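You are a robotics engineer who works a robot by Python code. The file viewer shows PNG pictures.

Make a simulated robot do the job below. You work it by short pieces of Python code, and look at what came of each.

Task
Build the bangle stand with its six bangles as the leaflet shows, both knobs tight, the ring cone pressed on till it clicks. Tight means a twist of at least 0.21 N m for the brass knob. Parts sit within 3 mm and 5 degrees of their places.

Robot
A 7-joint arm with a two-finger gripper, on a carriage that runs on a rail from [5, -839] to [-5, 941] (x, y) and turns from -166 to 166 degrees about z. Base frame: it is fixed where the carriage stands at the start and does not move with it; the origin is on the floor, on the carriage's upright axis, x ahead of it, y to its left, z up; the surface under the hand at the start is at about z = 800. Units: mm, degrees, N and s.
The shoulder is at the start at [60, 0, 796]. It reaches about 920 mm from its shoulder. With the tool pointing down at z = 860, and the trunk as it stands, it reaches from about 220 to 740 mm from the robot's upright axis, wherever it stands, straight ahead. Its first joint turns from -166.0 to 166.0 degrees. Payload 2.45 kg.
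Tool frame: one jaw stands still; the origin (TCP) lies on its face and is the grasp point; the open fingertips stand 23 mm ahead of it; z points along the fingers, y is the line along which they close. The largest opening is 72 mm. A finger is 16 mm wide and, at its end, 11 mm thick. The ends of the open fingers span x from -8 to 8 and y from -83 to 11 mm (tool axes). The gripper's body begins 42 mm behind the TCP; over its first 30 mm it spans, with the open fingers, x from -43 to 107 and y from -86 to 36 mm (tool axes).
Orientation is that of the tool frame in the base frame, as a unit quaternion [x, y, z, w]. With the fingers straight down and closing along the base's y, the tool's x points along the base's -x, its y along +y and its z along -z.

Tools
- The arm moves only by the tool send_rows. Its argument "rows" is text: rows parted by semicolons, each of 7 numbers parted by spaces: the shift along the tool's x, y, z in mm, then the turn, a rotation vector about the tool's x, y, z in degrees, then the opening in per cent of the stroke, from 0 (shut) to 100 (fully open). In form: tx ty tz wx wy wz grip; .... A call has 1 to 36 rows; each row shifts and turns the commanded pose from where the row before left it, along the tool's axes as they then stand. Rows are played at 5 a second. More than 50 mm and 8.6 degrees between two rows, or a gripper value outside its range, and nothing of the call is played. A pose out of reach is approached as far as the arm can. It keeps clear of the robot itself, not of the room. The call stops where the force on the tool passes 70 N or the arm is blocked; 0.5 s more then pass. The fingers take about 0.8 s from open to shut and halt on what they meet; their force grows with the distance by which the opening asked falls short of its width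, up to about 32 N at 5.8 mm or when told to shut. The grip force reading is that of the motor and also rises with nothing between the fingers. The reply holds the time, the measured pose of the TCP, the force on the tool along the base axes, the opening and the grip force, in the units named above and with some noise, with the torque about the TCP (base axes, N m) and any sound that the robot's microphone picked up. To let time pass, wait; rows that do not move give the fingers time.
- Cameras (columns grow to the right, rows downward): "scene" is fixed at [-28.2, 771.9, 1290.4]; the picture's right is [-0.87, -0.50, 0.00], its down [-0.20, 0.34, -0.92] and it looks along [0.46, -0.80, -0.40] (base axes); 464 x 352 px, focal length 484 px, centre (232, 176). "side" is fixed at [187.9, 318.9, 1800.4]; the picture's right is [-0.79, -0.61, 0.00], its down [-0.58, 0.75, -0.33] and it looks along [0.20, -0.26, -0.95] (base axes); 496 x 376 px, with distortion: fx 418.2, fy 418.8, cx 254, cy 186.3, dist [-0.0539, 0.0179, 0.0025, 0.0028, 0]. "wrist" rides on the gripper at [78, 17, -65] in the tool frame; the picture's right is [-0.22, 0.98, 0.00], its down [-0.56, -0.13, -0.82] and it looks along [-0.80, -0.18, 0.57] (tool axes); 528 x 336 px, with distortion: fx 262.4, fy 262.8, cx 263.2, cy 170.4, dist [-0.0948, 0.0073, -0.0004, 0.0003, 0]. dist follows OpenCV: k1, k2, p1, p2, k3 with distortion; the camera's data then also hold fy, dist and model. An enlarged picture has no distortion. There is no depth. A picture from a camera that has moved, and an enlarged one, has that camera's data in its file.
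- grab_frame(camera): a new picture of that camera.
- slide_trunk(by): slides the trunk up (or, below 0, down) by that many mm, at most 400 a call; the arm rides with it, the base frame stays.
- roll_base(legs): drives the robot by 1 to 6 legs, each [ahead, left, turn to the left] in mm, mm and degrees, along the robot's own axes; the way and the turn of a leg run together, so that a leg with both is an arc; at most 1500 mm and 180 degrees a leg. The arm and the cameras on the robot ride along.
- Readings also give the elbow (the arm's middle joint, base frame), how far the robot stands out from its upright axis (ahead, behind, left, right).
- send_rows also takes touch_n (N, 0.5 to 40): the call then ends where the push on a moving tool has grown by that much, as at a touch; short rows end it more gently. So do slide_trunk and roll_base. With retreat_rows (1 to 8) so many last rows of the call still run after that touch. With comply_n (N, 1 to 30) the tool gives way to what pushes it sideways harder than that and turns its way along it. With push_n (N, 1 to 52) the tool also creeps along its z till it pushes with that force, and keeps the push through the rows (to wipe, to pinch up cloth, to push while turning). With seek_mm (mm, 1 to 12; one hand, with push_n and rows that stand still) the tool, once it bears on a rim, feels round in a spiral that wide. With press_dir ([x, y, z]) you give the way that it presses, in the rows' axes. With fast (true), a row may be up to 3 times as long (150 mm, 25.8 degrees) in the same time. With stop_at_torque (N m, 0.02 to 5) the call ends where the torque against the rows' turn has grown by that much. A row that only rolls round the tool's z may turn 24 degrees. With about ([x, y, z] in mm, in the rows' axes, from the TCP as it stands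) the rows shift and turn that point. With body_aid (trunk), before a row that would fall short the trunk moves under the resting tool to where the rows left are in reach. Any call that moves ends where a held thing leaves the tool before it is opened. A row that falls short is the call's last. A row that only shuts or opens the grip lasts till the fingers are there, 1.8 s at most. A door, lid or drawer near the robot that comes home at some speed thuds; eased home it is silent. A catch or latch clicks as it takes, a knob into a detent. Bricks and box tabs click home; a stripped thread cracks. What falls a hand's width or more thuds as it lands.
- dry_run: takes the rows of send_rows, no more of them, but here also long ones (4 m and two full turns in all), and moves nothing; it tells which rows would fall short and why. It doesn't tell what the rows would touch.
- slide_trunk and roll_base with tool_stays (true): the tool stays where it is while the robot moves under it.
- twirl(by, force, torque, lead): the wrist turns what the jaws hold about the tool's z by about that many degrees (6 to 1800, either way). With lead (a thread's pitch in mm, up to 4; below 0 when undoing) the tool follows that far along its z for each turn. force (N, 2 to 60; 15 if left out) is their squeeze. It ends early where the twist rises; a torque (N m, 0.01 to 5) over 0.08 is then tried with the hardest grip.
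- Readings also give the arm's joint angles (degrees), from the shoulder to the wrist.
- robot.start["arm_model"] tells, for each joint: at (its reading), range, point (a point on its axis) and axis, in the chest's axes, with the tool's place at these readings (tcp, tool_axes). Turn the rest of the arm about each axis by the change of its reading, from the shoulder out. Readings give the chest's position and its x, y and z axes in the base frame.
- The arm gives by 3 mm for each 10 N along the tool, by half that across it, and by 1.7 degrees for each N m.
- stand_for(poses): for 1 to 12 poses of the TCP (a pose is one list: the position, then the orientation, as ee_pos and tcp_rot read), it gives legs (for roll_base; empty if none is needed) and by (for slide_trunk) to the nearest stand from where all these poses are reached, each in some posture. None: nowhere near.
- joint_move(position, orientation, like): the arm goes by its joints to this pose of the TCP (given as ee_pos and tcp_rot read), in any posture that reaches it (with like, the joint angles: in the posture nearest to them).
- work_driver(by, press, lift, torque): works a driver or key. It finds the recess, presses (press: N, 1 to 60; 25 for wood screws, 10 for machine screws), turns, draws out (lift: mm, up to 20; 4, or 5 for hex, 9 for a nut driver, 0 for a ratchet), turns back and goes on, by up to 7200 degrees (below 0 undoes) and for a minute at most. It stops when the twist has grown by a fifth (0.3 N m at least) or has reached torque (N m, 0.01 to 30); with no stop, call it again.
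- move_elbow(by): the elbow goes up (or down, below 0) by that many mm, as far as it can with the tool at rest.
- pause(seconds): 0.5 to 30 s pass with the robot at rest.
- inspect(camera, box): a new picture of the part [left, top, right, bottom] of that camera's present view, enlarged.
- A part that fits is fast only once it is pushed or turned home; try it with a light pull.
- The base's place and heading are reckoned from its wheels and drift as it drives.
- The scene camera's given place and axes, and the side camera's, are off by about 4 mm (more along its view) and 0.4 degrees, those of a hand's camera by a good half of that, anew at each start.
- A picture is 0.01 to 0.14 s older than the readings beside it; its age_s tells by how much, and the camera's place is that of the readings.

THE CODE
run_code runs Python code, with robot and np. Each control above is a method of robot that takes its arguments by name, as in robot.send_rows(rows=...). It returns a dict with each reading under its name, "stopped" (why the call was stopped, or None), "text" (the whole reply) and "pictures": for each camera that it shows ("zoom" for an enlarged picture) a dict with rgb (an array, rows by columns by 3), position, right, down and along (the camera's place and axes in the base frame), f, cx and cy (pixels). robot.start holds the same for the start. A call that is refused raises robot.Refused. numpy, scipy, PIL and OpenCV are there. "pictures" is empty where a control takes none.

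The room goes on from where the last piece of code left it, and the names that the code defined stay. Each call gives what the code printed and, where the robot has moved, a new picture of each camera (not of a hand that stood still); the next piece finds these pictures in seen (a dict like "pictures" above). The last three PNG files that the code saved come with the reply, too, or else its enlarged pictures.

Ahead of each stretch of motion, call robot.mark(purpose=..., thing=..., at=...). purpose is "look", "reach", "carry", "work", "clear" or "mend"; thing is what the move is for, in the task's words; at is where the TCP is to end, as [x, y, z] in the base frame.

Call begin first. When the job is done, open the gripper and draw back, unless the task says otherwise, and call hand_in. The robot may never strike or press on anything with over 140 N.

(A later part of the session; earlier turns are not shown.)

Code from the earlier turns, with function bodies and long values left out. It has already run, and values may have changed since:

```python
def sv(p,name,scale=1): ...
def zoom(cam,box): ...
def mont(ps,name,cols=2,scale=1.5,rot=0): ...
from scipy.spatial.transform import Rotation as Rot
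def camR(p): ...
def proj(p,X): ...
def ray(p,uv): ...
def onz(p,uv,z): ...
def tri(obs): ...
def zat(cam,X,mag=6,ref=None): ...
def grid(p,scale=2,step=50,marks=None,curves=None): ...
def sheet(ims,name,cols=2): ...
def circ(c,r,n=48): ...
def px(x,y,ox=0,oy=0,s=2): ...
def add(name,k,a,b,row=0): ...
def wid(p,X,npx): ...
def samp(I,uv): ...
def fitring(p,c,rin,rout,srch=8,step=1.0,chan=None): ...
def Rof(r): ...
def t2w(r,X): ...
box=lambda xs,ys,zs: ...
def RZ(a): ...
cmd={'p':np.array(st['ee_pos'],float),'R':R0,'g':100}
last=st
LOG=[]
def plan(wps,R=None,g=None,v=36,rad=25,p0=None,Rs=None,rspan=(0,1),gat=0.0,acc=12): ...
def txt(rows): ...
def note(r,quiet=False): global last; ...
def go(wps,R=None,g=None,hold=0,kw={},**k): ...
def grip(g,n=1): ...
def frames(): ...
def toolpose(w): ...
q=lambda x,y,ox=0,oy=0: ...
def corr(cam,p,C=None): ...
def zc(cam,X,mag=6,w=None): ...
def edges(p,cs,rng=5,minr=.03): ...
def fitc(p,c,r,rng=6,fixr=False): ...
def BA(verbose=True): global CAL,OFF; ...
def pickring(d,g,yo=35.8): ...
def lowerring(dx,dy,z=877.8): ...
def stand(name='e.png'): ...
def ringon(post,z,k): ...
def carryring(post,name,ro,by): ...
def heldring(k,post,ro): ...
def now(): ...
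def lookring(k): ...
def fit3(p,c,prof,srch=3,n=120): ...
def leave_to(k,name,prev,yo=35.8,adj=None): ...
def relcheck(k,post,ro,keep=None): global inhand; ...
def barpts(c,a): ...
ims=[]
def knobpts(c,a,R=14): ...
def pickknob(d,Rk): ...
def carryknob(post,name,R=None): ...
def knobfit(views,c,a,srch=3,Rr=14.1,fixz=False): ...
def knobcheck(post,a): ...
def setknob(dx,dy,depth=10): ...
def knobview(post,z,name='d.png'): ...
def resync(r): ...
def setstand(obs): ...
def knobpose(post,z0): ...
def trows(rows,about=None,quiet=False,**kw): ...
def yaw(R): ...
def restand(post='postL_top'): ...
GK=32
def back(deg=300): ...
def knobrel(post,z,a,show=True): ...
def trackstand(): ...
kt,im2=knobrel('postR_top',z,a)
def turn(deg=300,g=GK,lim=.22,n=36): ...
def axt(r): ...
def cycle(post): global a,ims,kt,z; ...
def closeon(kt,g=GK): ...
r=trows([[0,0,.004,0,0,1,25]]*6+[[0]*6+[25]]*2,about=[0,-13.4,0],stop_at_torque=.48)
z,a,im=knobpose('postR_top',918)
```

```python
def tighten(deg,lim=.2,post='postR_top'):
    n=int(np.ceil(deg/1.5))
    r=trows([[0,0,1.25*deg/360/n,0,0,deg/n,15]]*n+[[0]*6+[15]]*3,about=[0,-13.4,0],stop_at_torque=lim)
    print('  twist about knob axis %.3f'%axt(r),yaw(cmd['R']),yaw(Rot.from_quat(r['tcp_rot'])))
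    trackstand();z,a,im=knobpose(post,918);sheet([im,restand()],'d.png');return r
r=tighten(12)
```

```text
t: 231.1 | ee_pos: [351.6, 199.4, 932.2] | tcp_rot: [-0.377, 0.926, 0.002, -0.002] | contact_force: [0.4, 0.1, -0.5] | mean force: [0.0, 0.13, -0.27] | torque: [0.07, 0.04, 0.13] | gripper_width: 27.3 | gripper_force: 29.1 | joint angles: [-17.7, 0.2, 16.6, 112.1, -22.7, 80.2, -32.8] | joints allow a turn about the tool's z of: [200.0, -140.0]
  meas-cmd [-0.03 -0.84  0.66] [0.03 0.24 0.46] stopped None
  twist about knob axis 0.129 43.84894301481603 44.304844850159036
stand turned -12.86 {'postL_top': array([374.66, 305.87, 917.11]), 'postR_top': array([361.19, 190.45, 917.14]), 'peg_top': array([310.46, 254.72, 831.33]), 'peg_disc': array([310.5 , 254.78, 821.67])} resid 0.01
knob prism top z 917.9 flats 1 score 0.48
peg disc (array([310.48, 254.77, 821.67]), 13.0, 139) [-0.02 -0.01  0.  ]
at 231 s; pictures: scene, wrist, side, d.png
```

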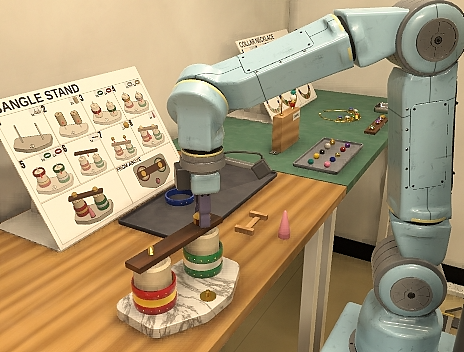

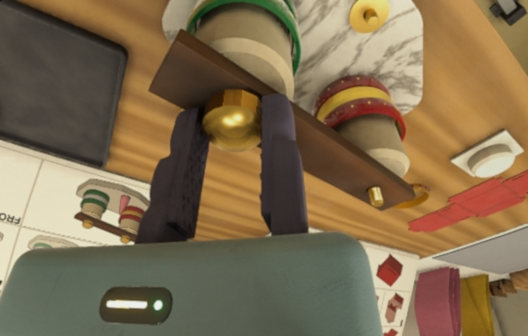

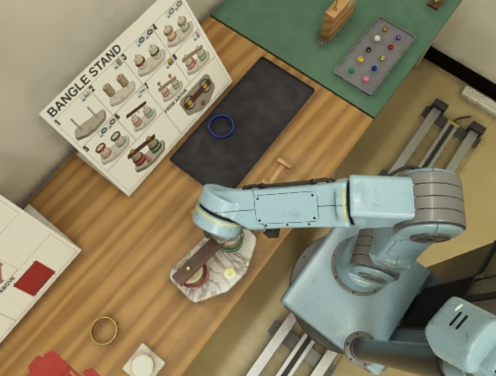

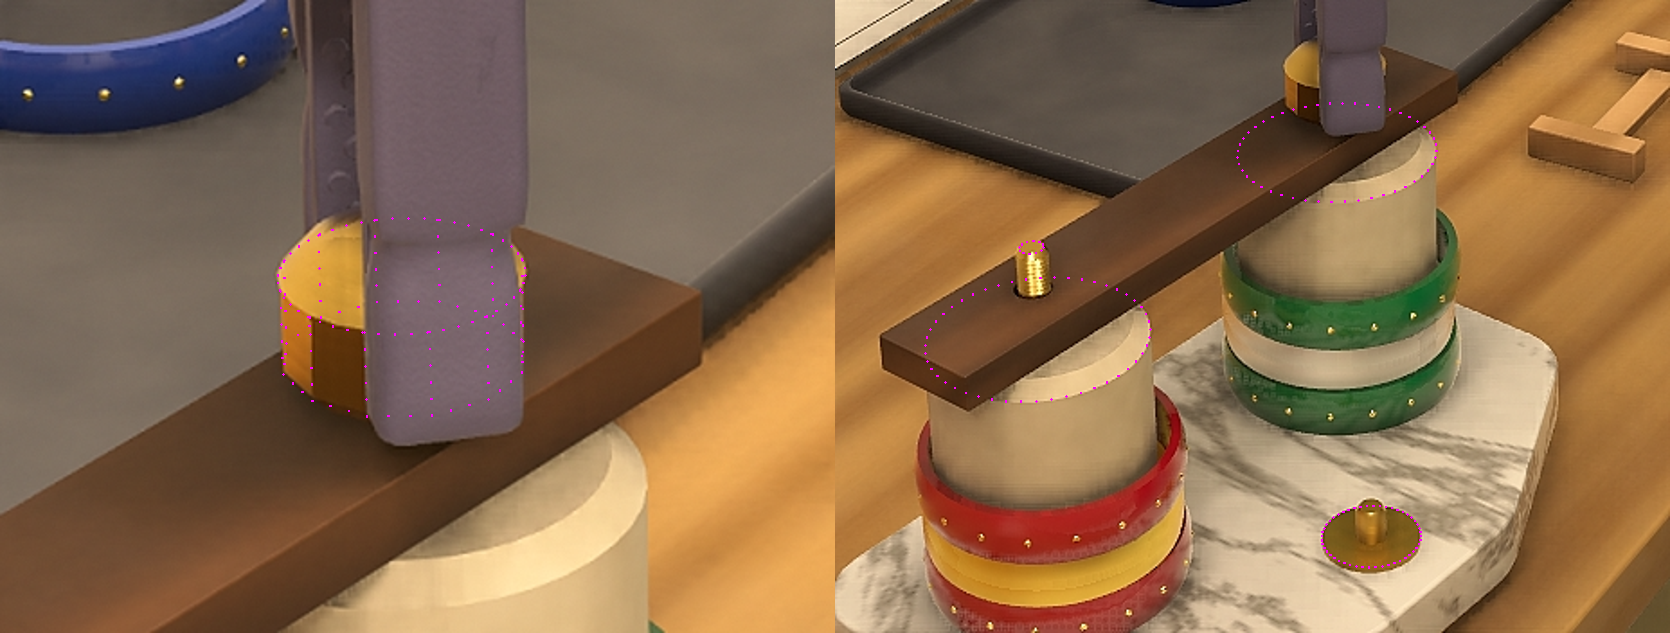

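```python
kt,im2=knobrel('postR_top',918,1)
r=trows([[0,0,0,0,0,2,0]]*11,about=[0,-13.5,0],stop_at_torque=.15)
print('  twist about knob axis %.3f'%axt(r),yaw(cmd['R']),yaw(Rot.from_quat(r['tcp_rot'])))
trackstand();z,a,im=knobpose('postR_top',918);kt,im3=knobrel('postR_top',918,a);sheet([im2,im3,im],'d.png')
```

```text
cam-cmd [ 0.63 -0.63  1.5 ] [-0.06  0.18  0.48] est [351.9  199.62 932.48]
knob [362.25 190.55 917.53   1.11] 0.74 in tool [ -1.1  -13.77  14.89] at known z [ -0.65 -13.59  14.43]
t: 234.4 | ee_pos: [355.9, 202.1, 932.7] | tcp_rot: [-0.194, 0.981, 0.002, -0.002] | contact_force: [-1.0, 2.4, -0.2] | torque: [-0.01, -0.02, 0.19] | gripper_width: 27.0 | gripper_force: 28.7 | joint angles: [-17.9, 1.0, 16.6, 111.2, -23.0, 80.4, -10.8] | joints allow a turn about the tool's z of: [180.0, -160.0]
  meas-cmd [-0.06 -0.94  1.16] [0.08 0.21 0.52] stopped None
  twist about knob axis 0.190 21.84890020025666 22.372234728502757
stand turned -12.79 {'postL_top': array([374.63, 305.96, 917.11]), 'postR_top': array([361.3 , 190.53, 917.14]), 'peg_top': array([310.49, 254.74, 831.33]), 'peg_disc': array([310.53, 254.8 , 821.67])} resid 0.04
knob prism top z 918.0 flats 2 score 0.46
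  cam-cmd [ 0.29 -0.96  0.62] [0.06 0.36 0.54] est [356.07 202.23 932.28]
knob [362.44 189.76 916.49  -0.26] 0.74 in tool [ -1.23 -14.04  15.71] at known z [  0.23 -13.47  14.21]
at 234 s; pictures: scene, wrist, side, d.png
```

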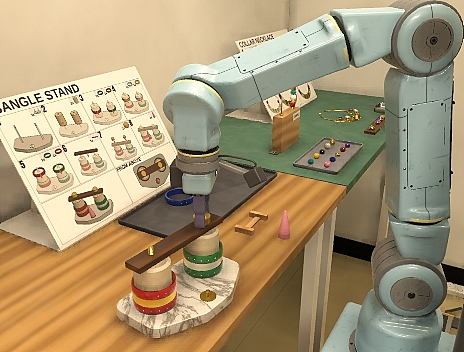

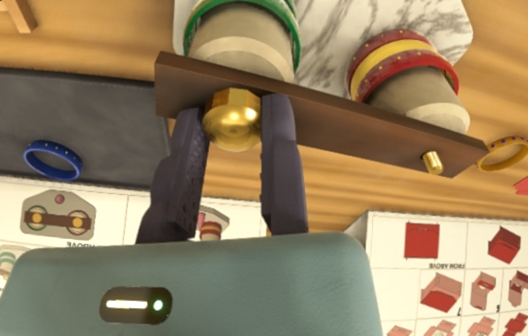

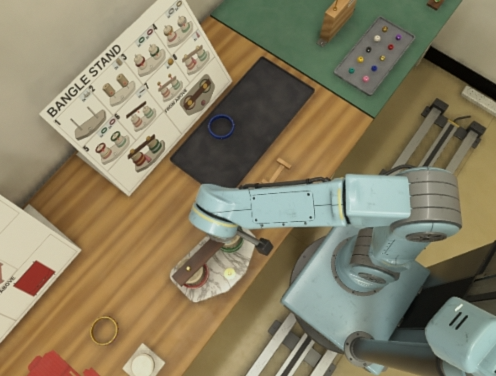

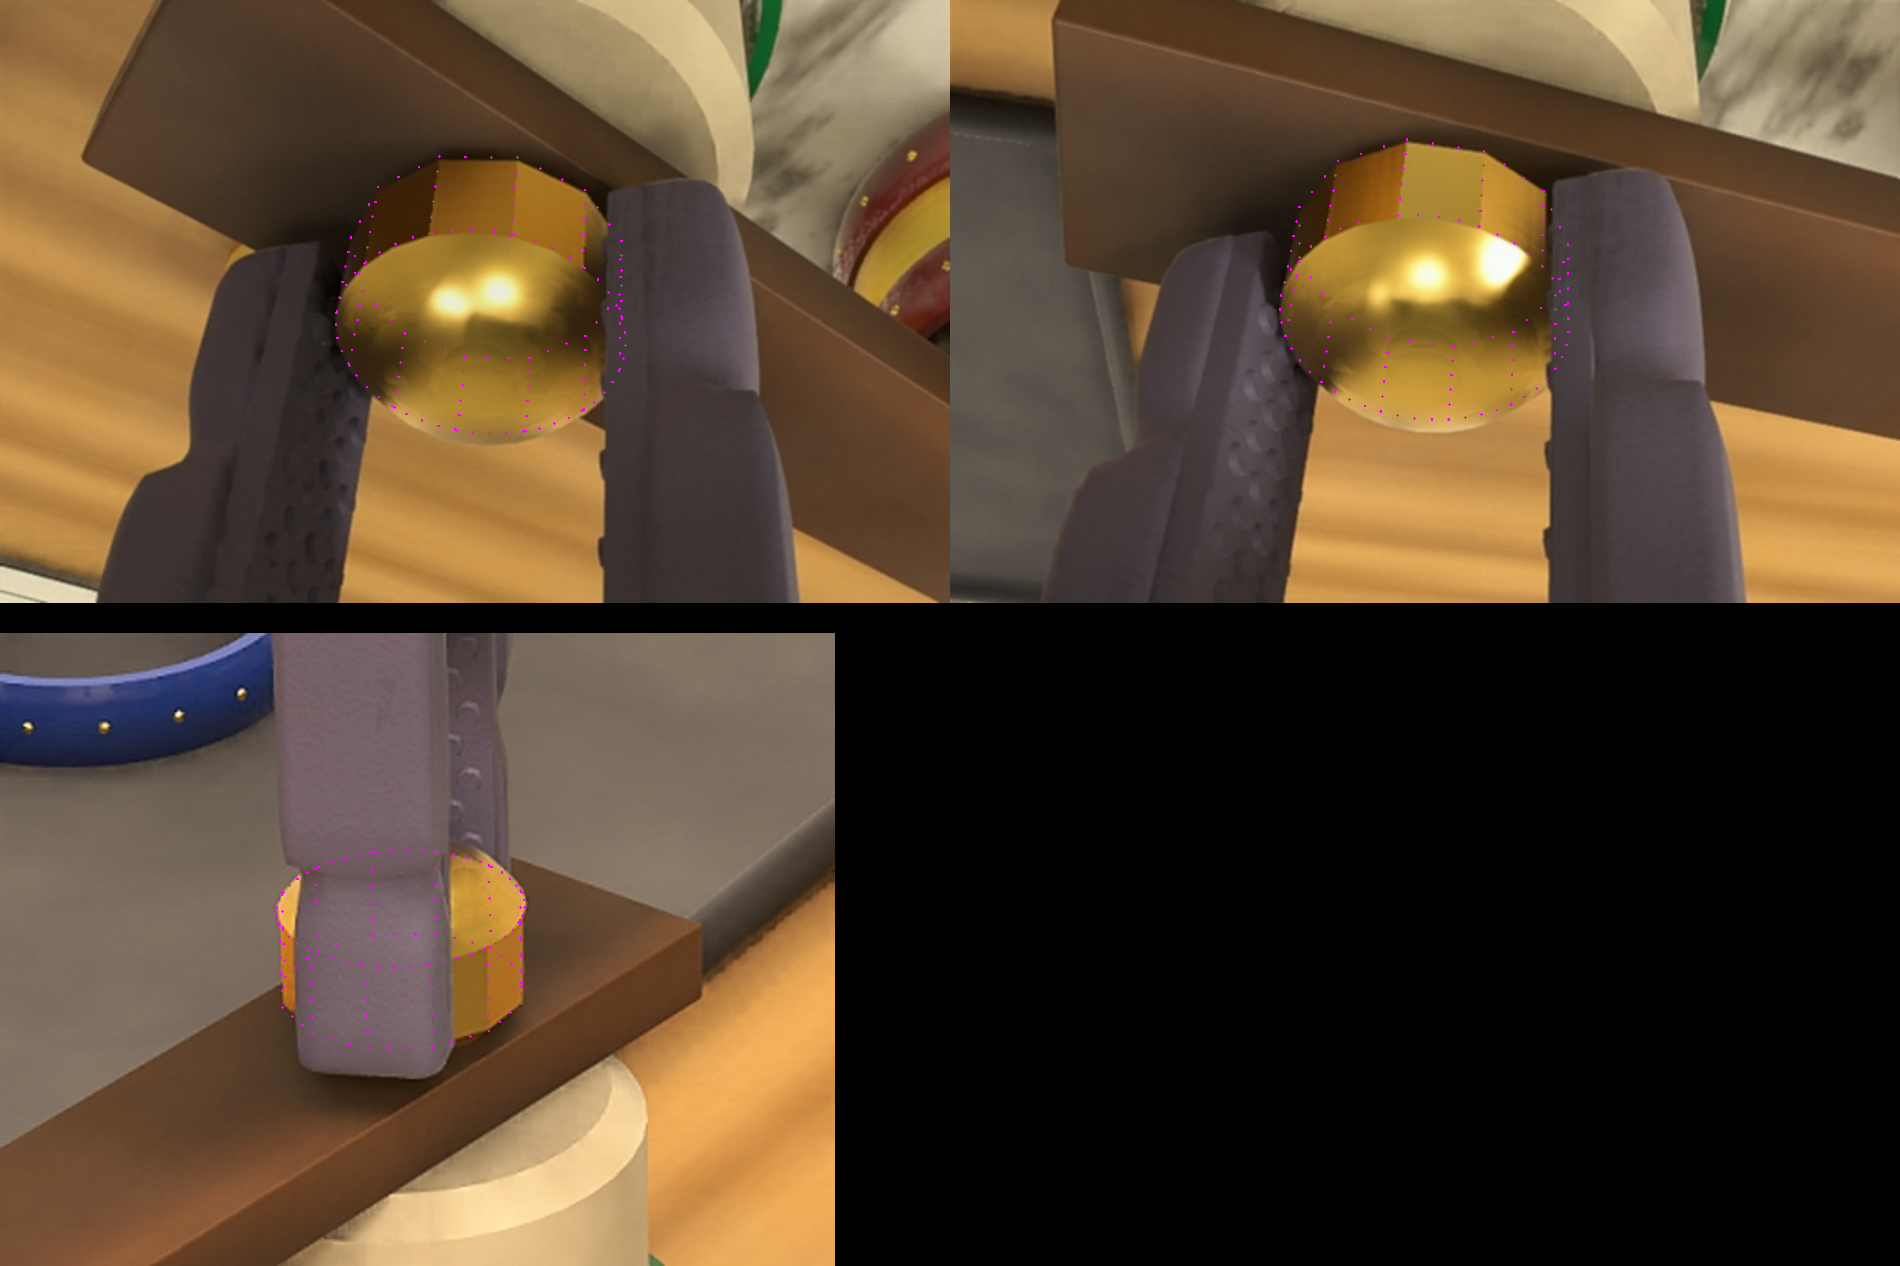

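```python
for c_,r_ in LOG[-34:]: print(r_['t'],round(c_['g']),r_['gripper_width'],r_['gripper_force'],r_['torque'],r_['contact_force'],round(yaw(Rot.from_quat(r_['tcp_rot'])),1),[k for k in r_ if 'sound' in k or 'hear' in k])
print(last['text'])
w,t,R=now();zw=zc('wrist',t+R.apply([0,-2,17]),6,w);zw2=zc('wrist',t+R.apply([0,-26,17]),6,w)
sheet([grid(zw,1.8,step=0),grid(zw2,1.8,step=0)],'d.png')
```

```text
122.8 30 28.6 31.6 [-0.01, -0.01, -0.01] [1.0, 0.2, 0.8] 93.1 []
126.4 30 28.6 31.6 [0.01, 0.0, 0.0] [-0.1, -0.6, -0.3] 95.9 []
128.6 30 28.6 31.8 [0.09, -0.01, -0.02] [0.1, -0.4, 0.8] 96.5 []
130.3 30 28.6 31.1 [0.01, 0.0, -0.04] [0.8, 0.4, 4.2] 96.5 []
130.9 55 39.7 0.0 [0.0, 0.02, -0.05] [-0.3, -0.2, 0.2] 96.5 []
133.8 55 39.7 0.1 [0.0, 0.01, -0.02] [-0.1, -0.9, 0.3] 86.2 []
135.5 55 39.7 0.0 [0.01, 0.0, 0.01] [0.2, 0.5, 0.4] 86.2 []
136.6 27 26.7 31.3 [0.0, 0.0, 0.0] [0.0, -0.7, 1.8] 86.2 []
139.5 27 26.7 31.4 [0.01, 0.01, -0.02] [0.1, 0.5, -1.9] 86.2 []
141.7 27 26.7 31.5 [0.03, 0.03, 0.0] [0.7, 0.1, -1.4] 86.2 []
143.4 27 26.7 31.4 [-0.01, 0.02, -0.02] [1.1, -0.5, 0.1] 86.2 []
161.7 27 71.5 0.1 [0.01, -0.03, -0.02] [-0.5, 0.0, 1.1] 46.8 []
166.4 50 35.8 0.0 [0.01, -0.04, 0.02] [0.0, -1.1, 0.0] 150.0 []
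168.2 32 26.6 18.8 [0.04, 0.01, -0.02] [0.9, 0.5, 0.0] 150.0 []
175.8 32 26.6 18.6 [-0.03, 0.0, 0.1] [1.0, -2.9, -1.3] -150.2 []
176.7 52 36.8 0.0 [0.0, 0.01, 0.02] [-0.6, -0.5, 0.4] -150.3 []
180.3 52 36.8 0.0 [-0.03, 0.0, -0.01] [-0.2, -0.6, 0.0] 150.2 []
181.6 32 27.0 21.7 [-0.05, 0.0, -0.03] [-1.6, -3.8, 0.8] 149.7 []
189.2 32 27.0 21.8 [-0.02, -0.04, 0.1] [-2.1, -1.6, -1.2] -150.1 []
190.2 52 37.0 0.0 [0.0, 0.01, 0.02] [-0.2, -0.1, -0.1] -150.1 []
194.0 52 37.0 0.1 [0.0, 0.02, 0.01] [-0.1, 0.1, 0.2] 150.2 []
195.0 32 27.4 24.5 [-0.01, 0.02, 0.0] [1.2, 0.9, -0.5] 150.1 []
203.4 32 27.4 19.4 [0.02, 0.0, -0.02] [2.3, 2.1, -1.0] -149.9 []
204.3 52 37.4 0.1 [0.01, 0.0, 0.0] [0.4, -0.2, -0.8] -149.9 []
207.9 52 37.4 0.0 [0.0, 0.02, -0.01] [-0.2, 0.6, 0.2] 150.2 []
209.2 32 27.1 20.8 [-0.07, -0.01, 0.01] [0.5, 0.6, -0.1] 150.2 []
216.8 32 27.1 20.8 [-0.02, 0.03, -0.03] [-0.1, 3.4, -0.9] -150.2 []
217.8 52 36.7 0.1 [0.01, 0.0, -0.02] [0.0, -0.2, -0.5] -149.7 []
221.4 52 36.7 0.1 [-0.01, 0.02, -0.02] [0.2, 1.1, 0.0] 150.5 []
222.7 25 26.9 28.5 [-0.01, 0.01, -0.05] [1.5, 0.8, 0.7] 149.7 []
225.6 25 26.9 27.9 [-0.01, 0.02, -0.11] [-0.3, 1.7, -0.4] 61.8 []
228.0 25 26.9 28.0 [0.09, 0.07, 0.14] [-1.6, -1.1, -0.5] 56.2 []
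231.1 15 27.3 29.1 [0.07, 0.04, 0.13] [0.4, 0.1, -0.5] 44.3 []
234.4 0 27.0 28.7 [-0.01, -0.02, 0.19] [-1.0, 2.4, -0.2] 22.4 []
t: 234.4
ee_pos: [355.9, 202.1, 932.7]
tcp_rot: [-0.194, 0.981, 0.002, -0.002]
contact_force: [-1.0, 2.4, -0.2]
torque: [-0.01, -0.02, 0.19]
gripper_width: 27.0
gripper_force: 28.7
joint angles: [-17.9, 1.0, 16.6, 111.2, -23.0, 80.4, -10.8]
elbow: [97.6, 24.9, 1200.8]
joints allow a turn about the tool's z of: [180.0, -160.0]
trunk travel left (down, up): [-279.0, 311.0]
robot x, y, heading: [-0.4, -3.3, -0.1]
stands out: [409.0, 228.0, 1152.0, 1050.0]
chest position: [1.0, -0.3, 797.2]
chest axes: [[1.0, 0.0, 0.0001], [0.0, 1.0, -0.0002], [-0.0001, 0.0002, 1.0]]
  cam-cmd [ 0.29 -0.96  0.62] [0.06 0.36 0.54] est [356.07 202.23 932.28]
at 234 s; pictures: d.png
```

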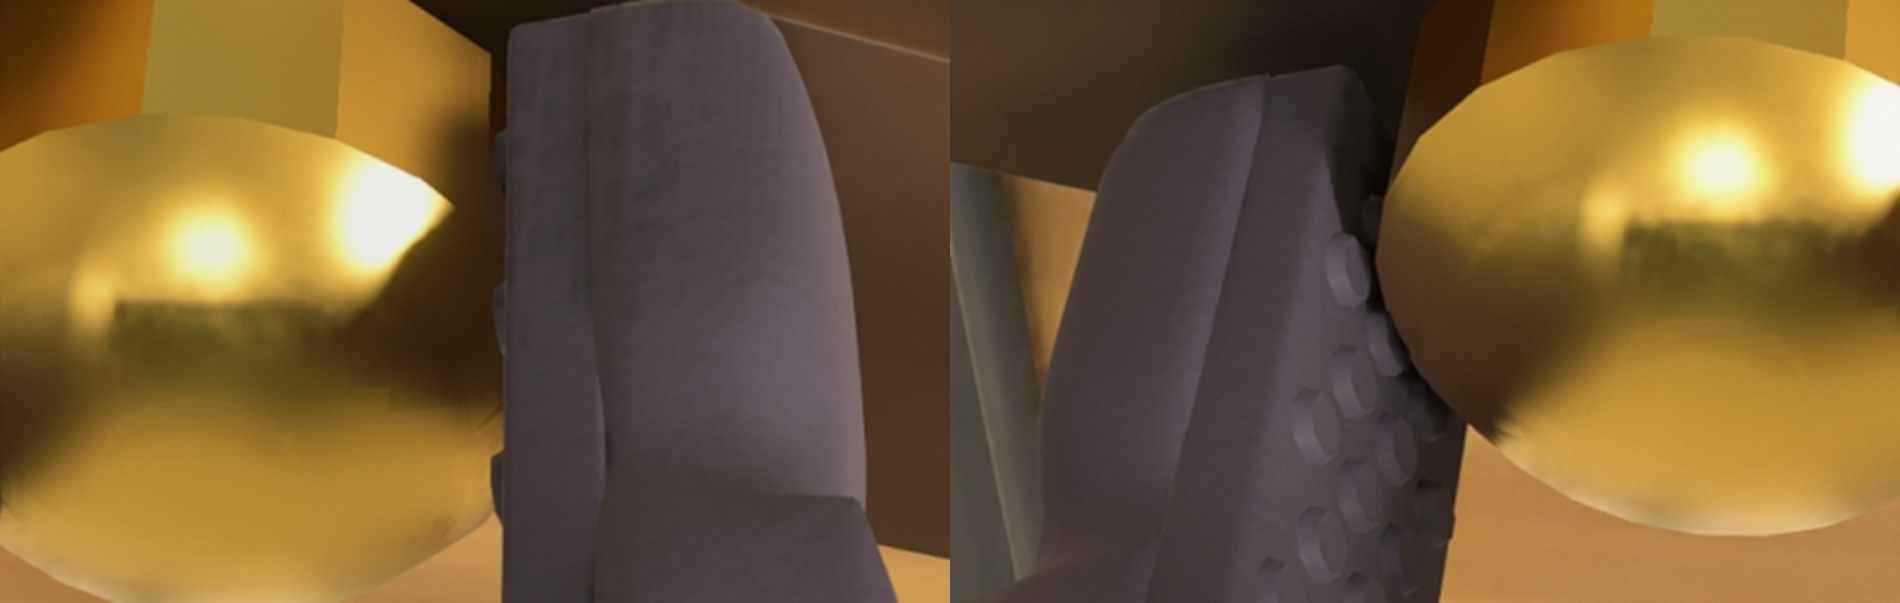

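```python
r=trows([[0,0,1.2,0,0,0,0]]*5+[[0]*7]*3)
print('  twist about knob axis %.3f'%axt(r))
kt,im3=knobrel('postR_top',918,0);z,a,im=knobpose('postR_top',918);sheet([im3,im],'d.png')
```

```text
t: 236.0 | ee_pos: [356.0, 202.4, 932.2] | tcp_rot: [-0.19, 0.982, -0.001, 0.003] | contact_force: [-0.6, 2.8, 13.8] | mean force: [-1.36, 2.87, 14.05] | torque: [-0.06, -0.07, -0.03] | gripper_width: 27.0 | gripper_force: 28.2 | joint angles: [-18.0, 0.9, 16.7, 111.5, -23.2, 79.7, -9.7] | joints allow a turn about the tool's z of: [180.0, -160.0]
  meas-cmd [ 0.05 -0.65  6.66] [-0.15 -0.42  0.05] stopped None
  twist about knob axis -0.027
  cam-cmd [0.65 0.07 6.64] [-0.15 -0.49  0.16] est [356.27 202.82 931.19]
knob [362.55 190.32 916.43   0.22] 0.73 in tool [ -1.05 -13.89  14.82] at known z [  0.51 -13.28  13.24]
knob prism top z 918.0 flats 1 score 0.45
at 236 s; pictures: scene, wrist, side, d.png
```

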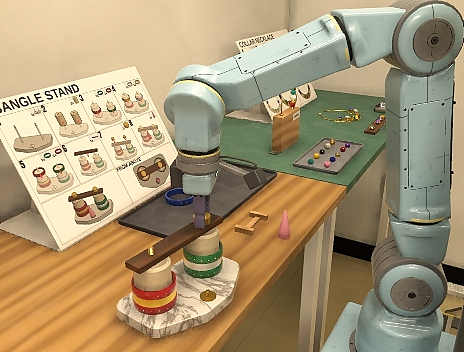

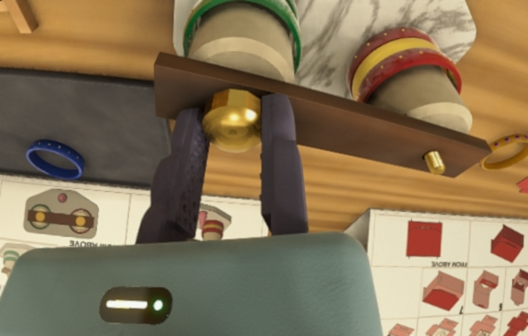

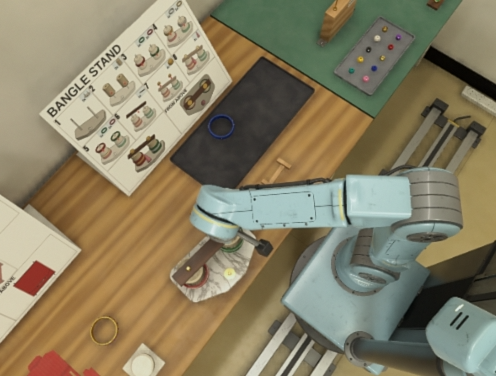

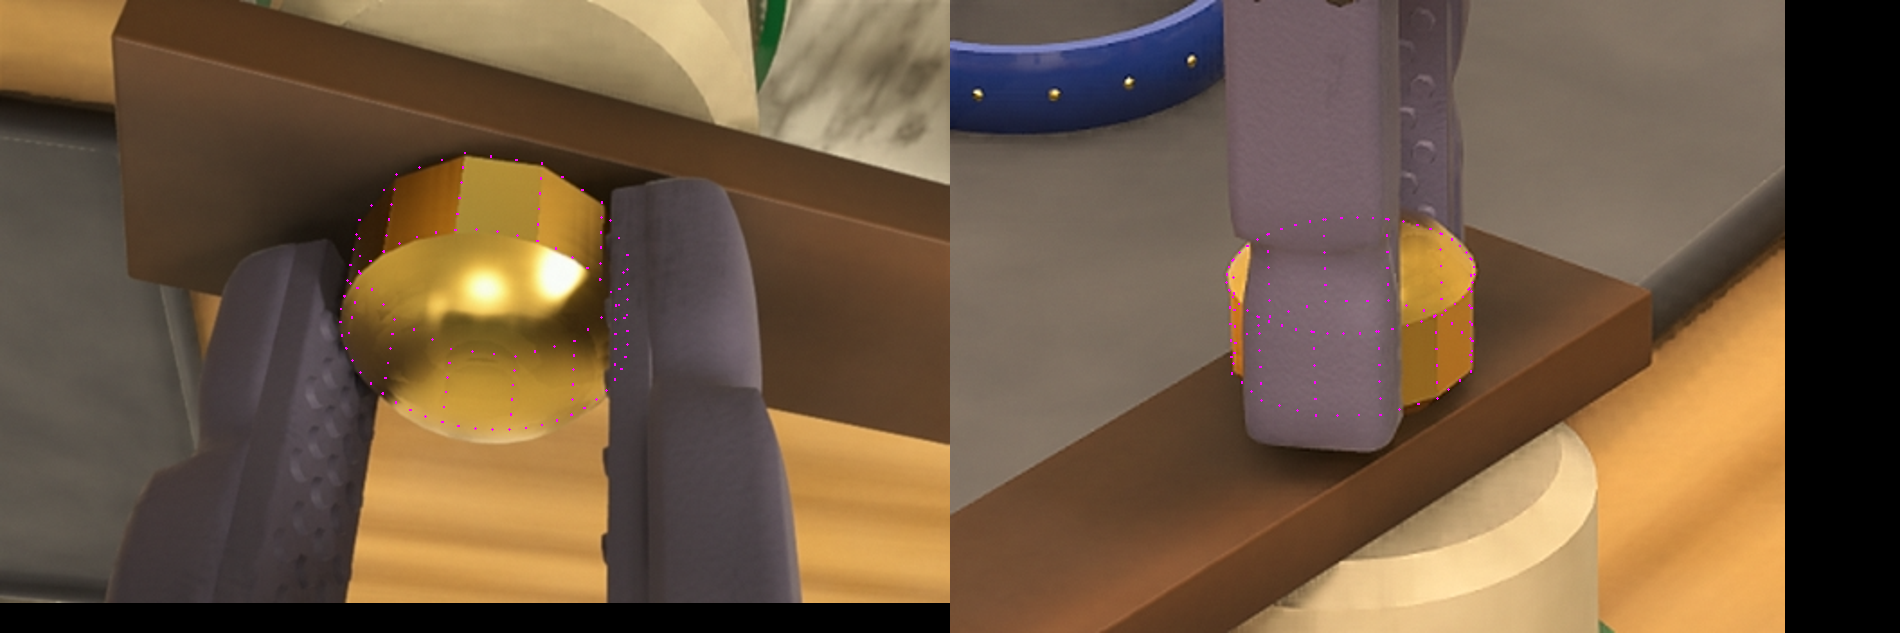

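```python
r=trows([[0,0,-2.5,0,0,0,0],[0,0,-2.1,0,0,0,0],[0,0,0,0,0,0,46],[0,-.5,0,0,0,0,46],[0]*6+[46],[0]*6+[46]])
r=trows([[0]*7,[0]*7])
```

```text
t: 237.5 | ee_pos: [356.0, 202.7, 931.7] | tcp_rot: [-0.191, 0.982, 0.001, -0.002] | contact_force: [-3.0, 4.7, 1.7] | mean force: [-1.95, 4.95, 1.93] | torque: [0.09, 0.06, 0.01] | gripper_width: 32.8 | gripper_force: 0.1 | joint angles: [-18.0, 1.1, 16.6, 111.4, -23.0, 80.1, -10.1] | joints allow a turn about the tool's z of: [180.0, -160.0]
  meas-cmd [-0.14  0.13  1.56] [-0.03  0.19  0.16] stopped None
t: 238.5 | ee_pos: [356.2, 202.3, 931.7] | tcp_rot: [-0.19, 0.982, 0.001, -0.003] | contact_force: [-2.5, 5.1, 1.6] | mean force: [-1.81, 4.21, 2.07] | torque: [0.2, 0.1, 0.06] | gripper_width: 26.9 | gripper_force: 31.7 | joint angles: [-17.9, 1.0, 16.6, 111.4, -22.8, 80.0, -10.3] | joints allow a turn about the tool's z of: [180.0, -160.0]
  meas-cmd [ 0.06 -0.27  1.56] [-0.05  0.3   0.05] stopped None
at 239 s; pictures: scene, wrist, side
```

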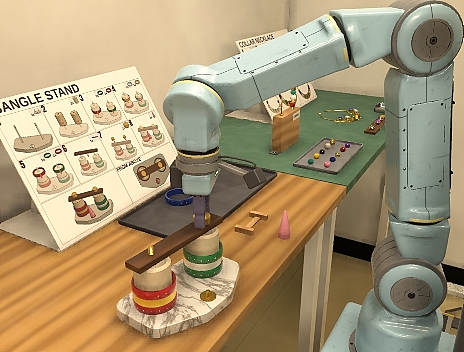

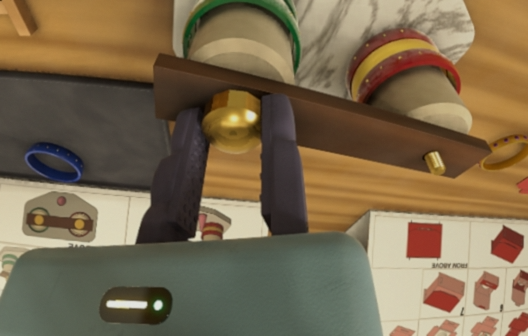

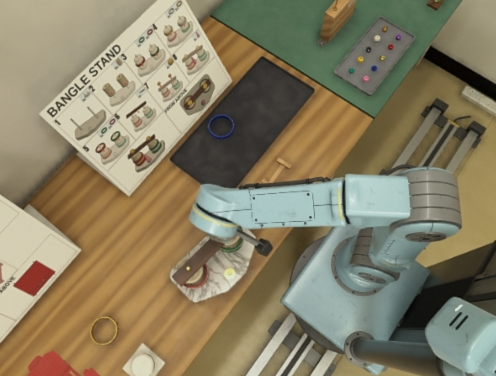

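```python
r=trows([[0,-.05,0,0,0,2.5,0]]*10+[[0]*7]*2,about=[0,-12.7,0])
print('  twist about knob axis %.3f'%axt(r),yaw(cmd['R']),yaw(Rot.from_quat(r['tcp_rot'])),'force in tool',cmd['R'].inv().apply(r['mean force']))
trackstand();kt,im3=knobrel('postR_top',918,-2);z,a,im=knobpose('postR_top',918);sheet([im3,im],'d.png')
```

```text
t: 241.0 | ee_pos: [361.8, 203.8, 931.4] | tcp_rot: [0.024, 1.0, 0.001, 0.0] | contact_force: [-2.9, 7.3, -0.1] | mean force: [-1.78, 5.94, 0.25] | torque: [-0.04, 0.03, 0.12] | gripper_width: 26.9 | gripper_force: 31.9 | joint angles: [-18.2, 1.7, 16.2, 110.7, -23.1, 80.0, 14.4] | joints allow a turn about the tool's z of: [150.0, -180.0]
  meas-cmd [0.14 0.82 1.27] [ 0.02 -0.06  0.4 ] stopped None
  twist about knob axis 0.148 -3.1511351181694423 -2.7496723081734777 force in tool [ 2.1   5.83 -0.24]
stand turned -12.86 {'postL_top': array([374.67, 305.84, 917.11]), 'postR_top': array([361.2 , 190.42, 917.14]), 'peg_top': array([310.47, 254.69, 831.33]), 'peg_disc': array([310.51, 254.76, 821.67])} resid 0.02
  cam-cmd [-0.22  1.44 -0.25] [0.07 0.06 0.48] est [361.62 203.96 930.52]
knob [362.99 189.54 915.26  -1.21] 0.75 in tool [ -2.08 -14.38  15.22] at known z [  0.63 -13.32  12.49]
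knob prism top z 918.1 flats 12 score 0.51
at 241 s; pictures: scene, wrist, side, d.png
```

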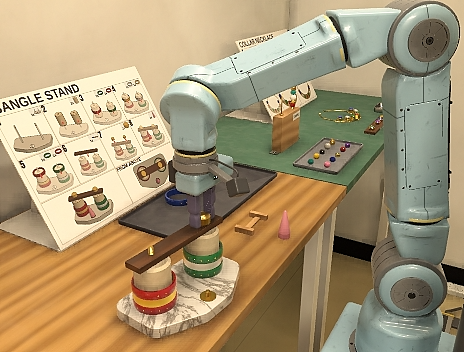

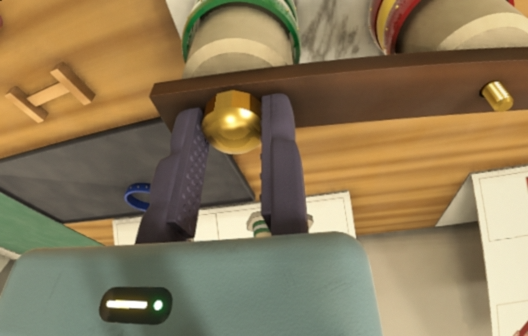

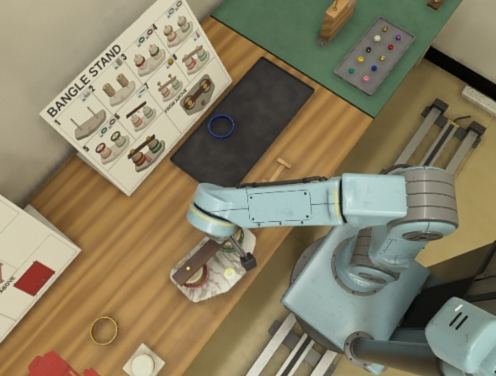

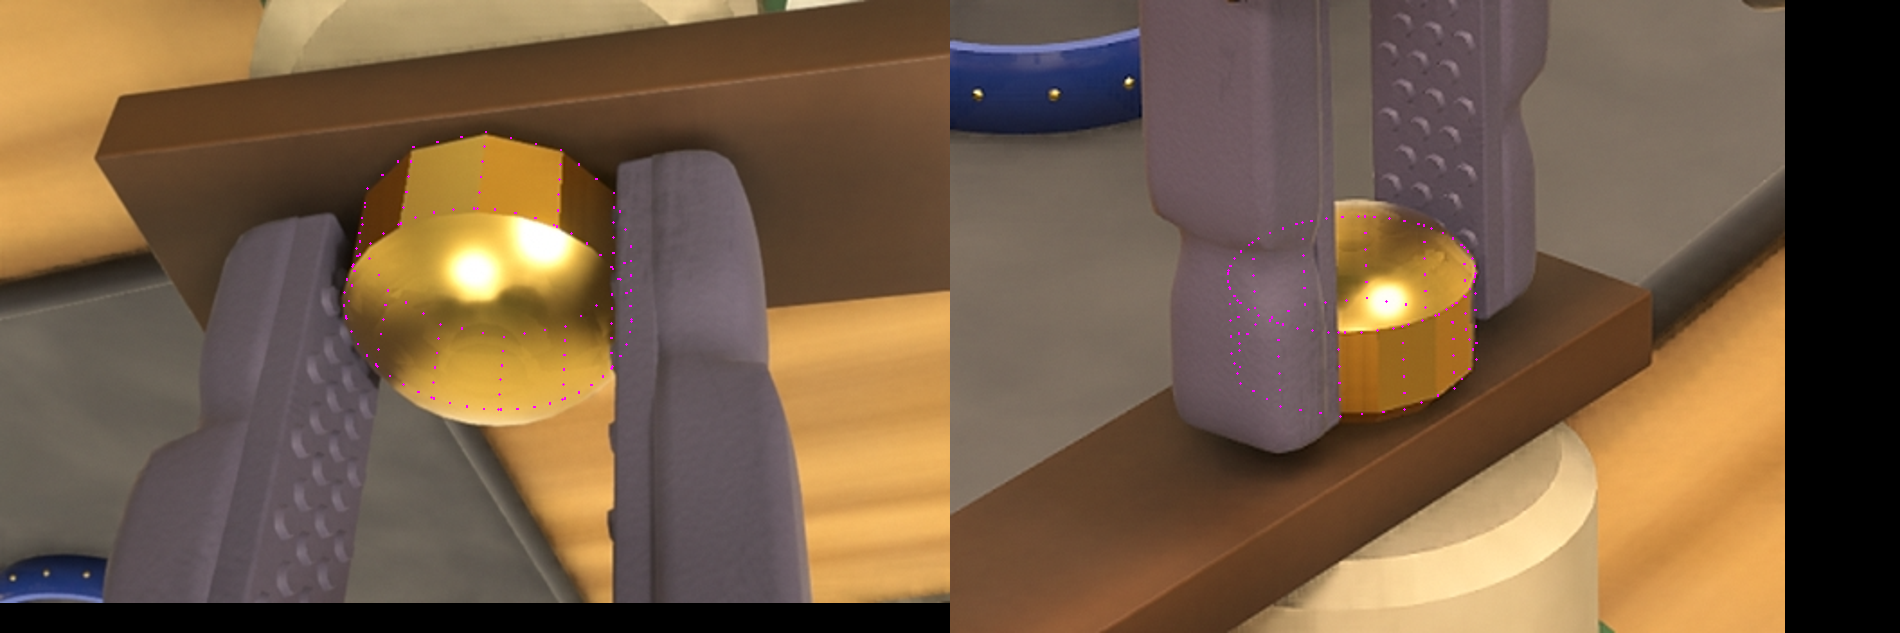

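```python
def creep(push=0,steps=(1.2,1,.8,.6,.4,.3,.2,.15)):
    r=trows([[0,-push/len(steps),0,0,0,s,0] for s in steps],about=[0,-12.7,0])
    print('  twist about knob axis %.3f'%axt(r),round(yaw(cmd['R']),2),round(yaw(Rot.from_quat(r['tcp_rot'])),2),'force in tool',cmd['R'].inv().apply(r['contact_force']));return r
r=creep(.3)
trackstand();kt,im3=knobrel('postR_top',918,-2)
```

```text
t: 242.7 | ee_pos: [361.9, 203.7, 931.0] | tcp_rot: [0.064, 0.998, 0.0, -0.001] | contact_force: [0.4, 6.8, -0.1] | torque: [0.18, 0.01, 0.1] | gripper_width: 26.9 | gripper_force: 32.2 | joint angles: [-18.2, 1.8, 16.0, 110.6, -23.1, 80.0, 18.9] | joints allow a turn about the tool's z of: [150.0, -190.0]
  meas-cmd [-0.75  1.12  0.87] [-0.09  0.06  0.46] stopped None
  twist about knob axis 0.107 -7.8 -7.34 force in tool [0.53 6.79 0.11]
stand turned -12.81 {'postL_top': array([374.66, 305.92, 917.11]), 'postR_top': array([361.3 , 190.49, 917.14]), 'peg_top': array([310.51, 254.72, 831.33]), 'peg_disc': array([310.55, 254.78, 821.67])} resid 0.04
  cam-cmd [0.74 0.59 1.08] [0.06 0.03 0.44] est [362.68 203.3  930.96]
knob [361.91 189.55 917.06  -1.  ] 0.74 in tool [ -1.02 -13.77  13.87] at known z [ -0.08 -13.4   12.93]
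at 243 s; pictures: scene, wrist, side, 460_zoom.png, 461_zoom.png, 463_zoom.png
```

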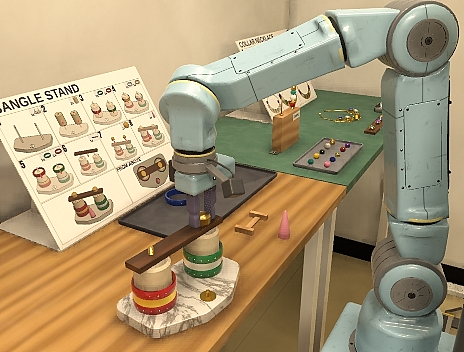

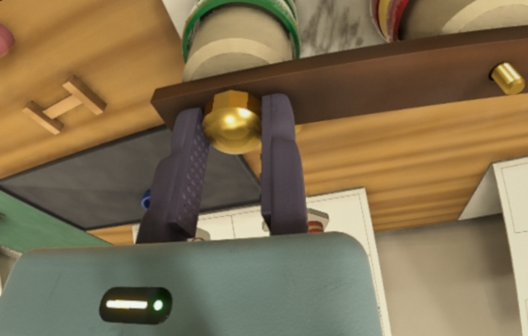

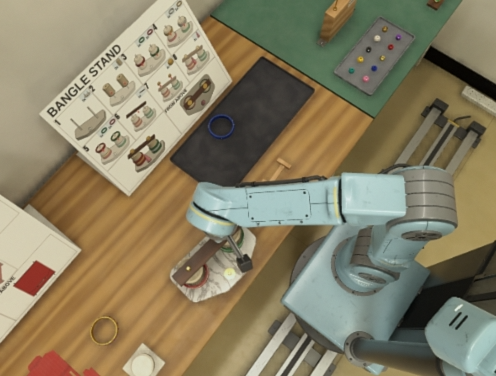

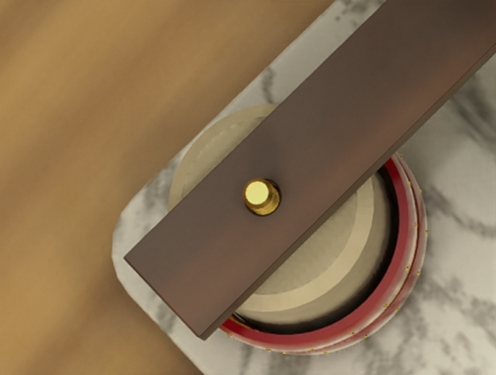

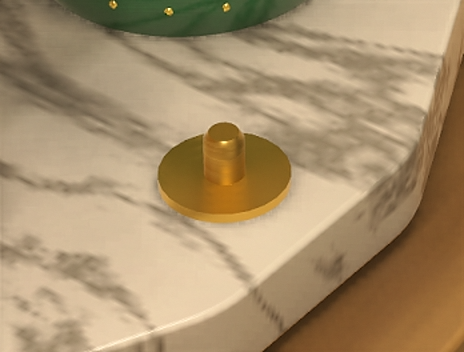

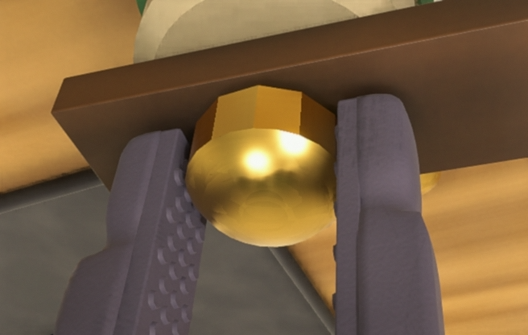

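```python
r=trows([[0,0,0,0,0,8.5,0]]*7,about=[0,-12.7,0],stop_at_torque=.17)
print('  twist about knob axis %.3f'%axt(r),round(yaw(cmd['R']),2),round(yaw(Rot.from_quat(r['tcp_rot'])),2),'force in tool',cmd['R'].inv().apply(r['contact_force']))
trackstand();kt,im3=knobrel('postR_top',918,-3);z,a,im=knobpose('postR_top',918);sheet([im3,im],'d.png')
```

```text
t: 243.6 | ee_pos: [364.8, 203.6, 930.6] | tcp_rot: [0.139, 0.99, 0.001, 0.001] | contact_force: [2.4, 4.0, 0.9] | torque: [0.14, -0.05, -0.11] | gripper_width: 26.9 | gripper_force: 31.6 | joint angles: [-18.4, 1.9, 15.8, 110.5, -23.2, 79.8, 27.8] | joints allow a turn about the tool's z of: [140.0, -200.0] | stopped in row 3: the torque grew by the amount asked; the commanded pose is now the measured one
  meas-cmd [-7.85  8.7   0.49] [-0.03 -0.26 51.32] stopped stopped in row 3: the torque grew by the amount asked; the commanded pose is now the measured one
  twist about knob axis -0.126 -15.98 -15.98 force in tool [-1.21  4.51 -0.89]
stand turned -12.86 {'postL_top': array([374.68, 305.82, 917.11]), 'postR_top': array([361.21, 190.4 , 917.14]), 'peg_top': array([310.48, 254.68, 831.33]), 'peg_disc': array([310.52, 254.74, 821.67])} resid 0.02
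  cam-cmd [-0.61 -0.72  1.13] [ 0.03 -0.04 -0.07] est [364.53 203.28 931.11]
knob [362.72 189.32 916.8   -2.57] 0.74 in tool [ -2.09 -13.96  14.27] at known z [ -0.88 -13.49  13.07]
knob prism top z 918.1 flats 29 score 0.55
at 244 s; pictures: scene, wrist, side, d.png
```

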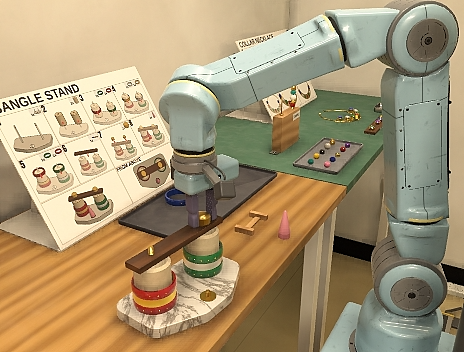

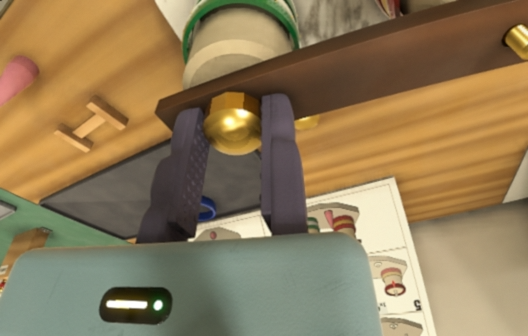

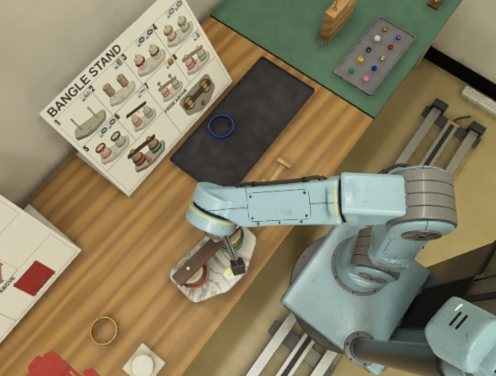

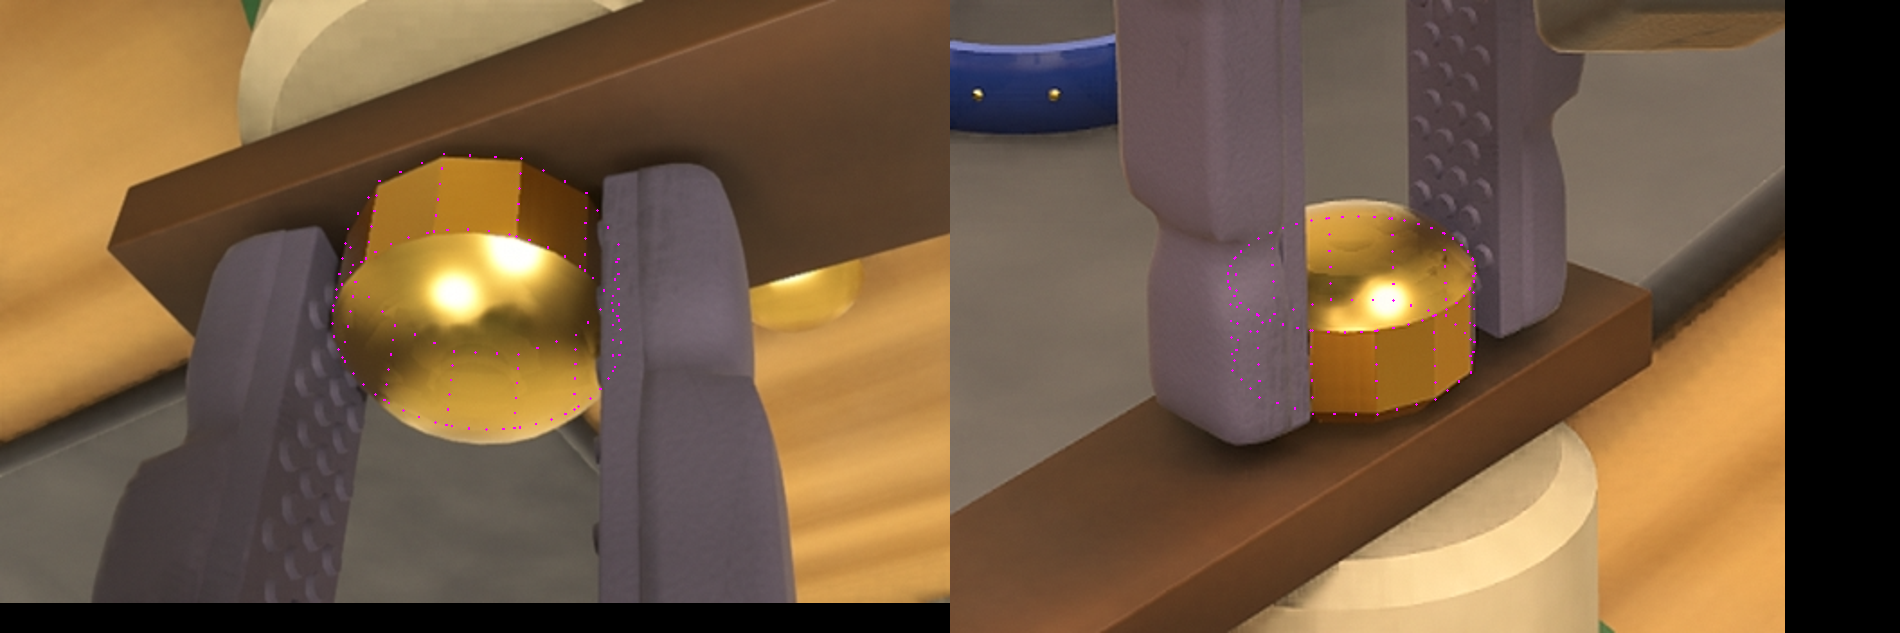

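```python
r=trows([[0,-.12,0,0,0,8.5,0]]*6+[[0,0,0,0,0,4,0],[0,0,0,0,0,1.5,0]],about=[0,-12.7,0],stop_at_torque=.52)
print('  twist about knob axis %.3f'%axt(r),round(yaw(cmd['R']),2),round(yaw(Rot.from_quat(r['tcp_rot'])),2),'force in tool',cmd['R'].inv().apply(r['contact_force']))
trackstand();kt,im3=knobrel('postR_top',918,-4);z,a,im=knobpose('postR_top',918);sheet([im3,im],'d.png')
```

```text
t: 246.7 | ee_pos: [373.4, 195.3, 931.1] | tcp_rot: [0.587, 0.809, 0.005, -0.002] | contact_force: [3.1, 1.6, -1.0] | torque: [0.0, -0.08, 0.15] | gripper_width: 26.9 | gripper_force: 31.9 | joint angles: [-18.7, 2.2, 13.4, 110.1, -22.8, 79.8, 81.3] | joints allow a turn about the tool's z of: [90.0, -250.0]
  meas-cmd [0.41 0.64 0.5 ] [ 0.5  -0.02  0.56] stopped None
  twist about knob axis 0.158 -72.48 -71.93 force in tool [0.59 3.44 1.01]
stand turned -13.69 {'postL_top': array([375.53, 304.81, 917.11]), 'postR_top': array([360.4 , 189.6 , 917.14]), 'peg_top': array([310.6 , 254.6 , 831.33]), 'peg_disc': array([310.64, 254.66, 821.67])} resid 0.05
  cam-cmd [1.15 0.56 0.32] [0.38 0.26 0.61] est [373.67 195.17 930.94]
knob [361.   189.25 916.69  -3.38] 0.69 in tool [ -1.81 -13.89  14.24] at known z [ -0.5  -13.38  12.94]
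knob prism top z 918.2 flats 27 score 0.77
at 247 s; pictures: scene, wrist, side, d.png
```

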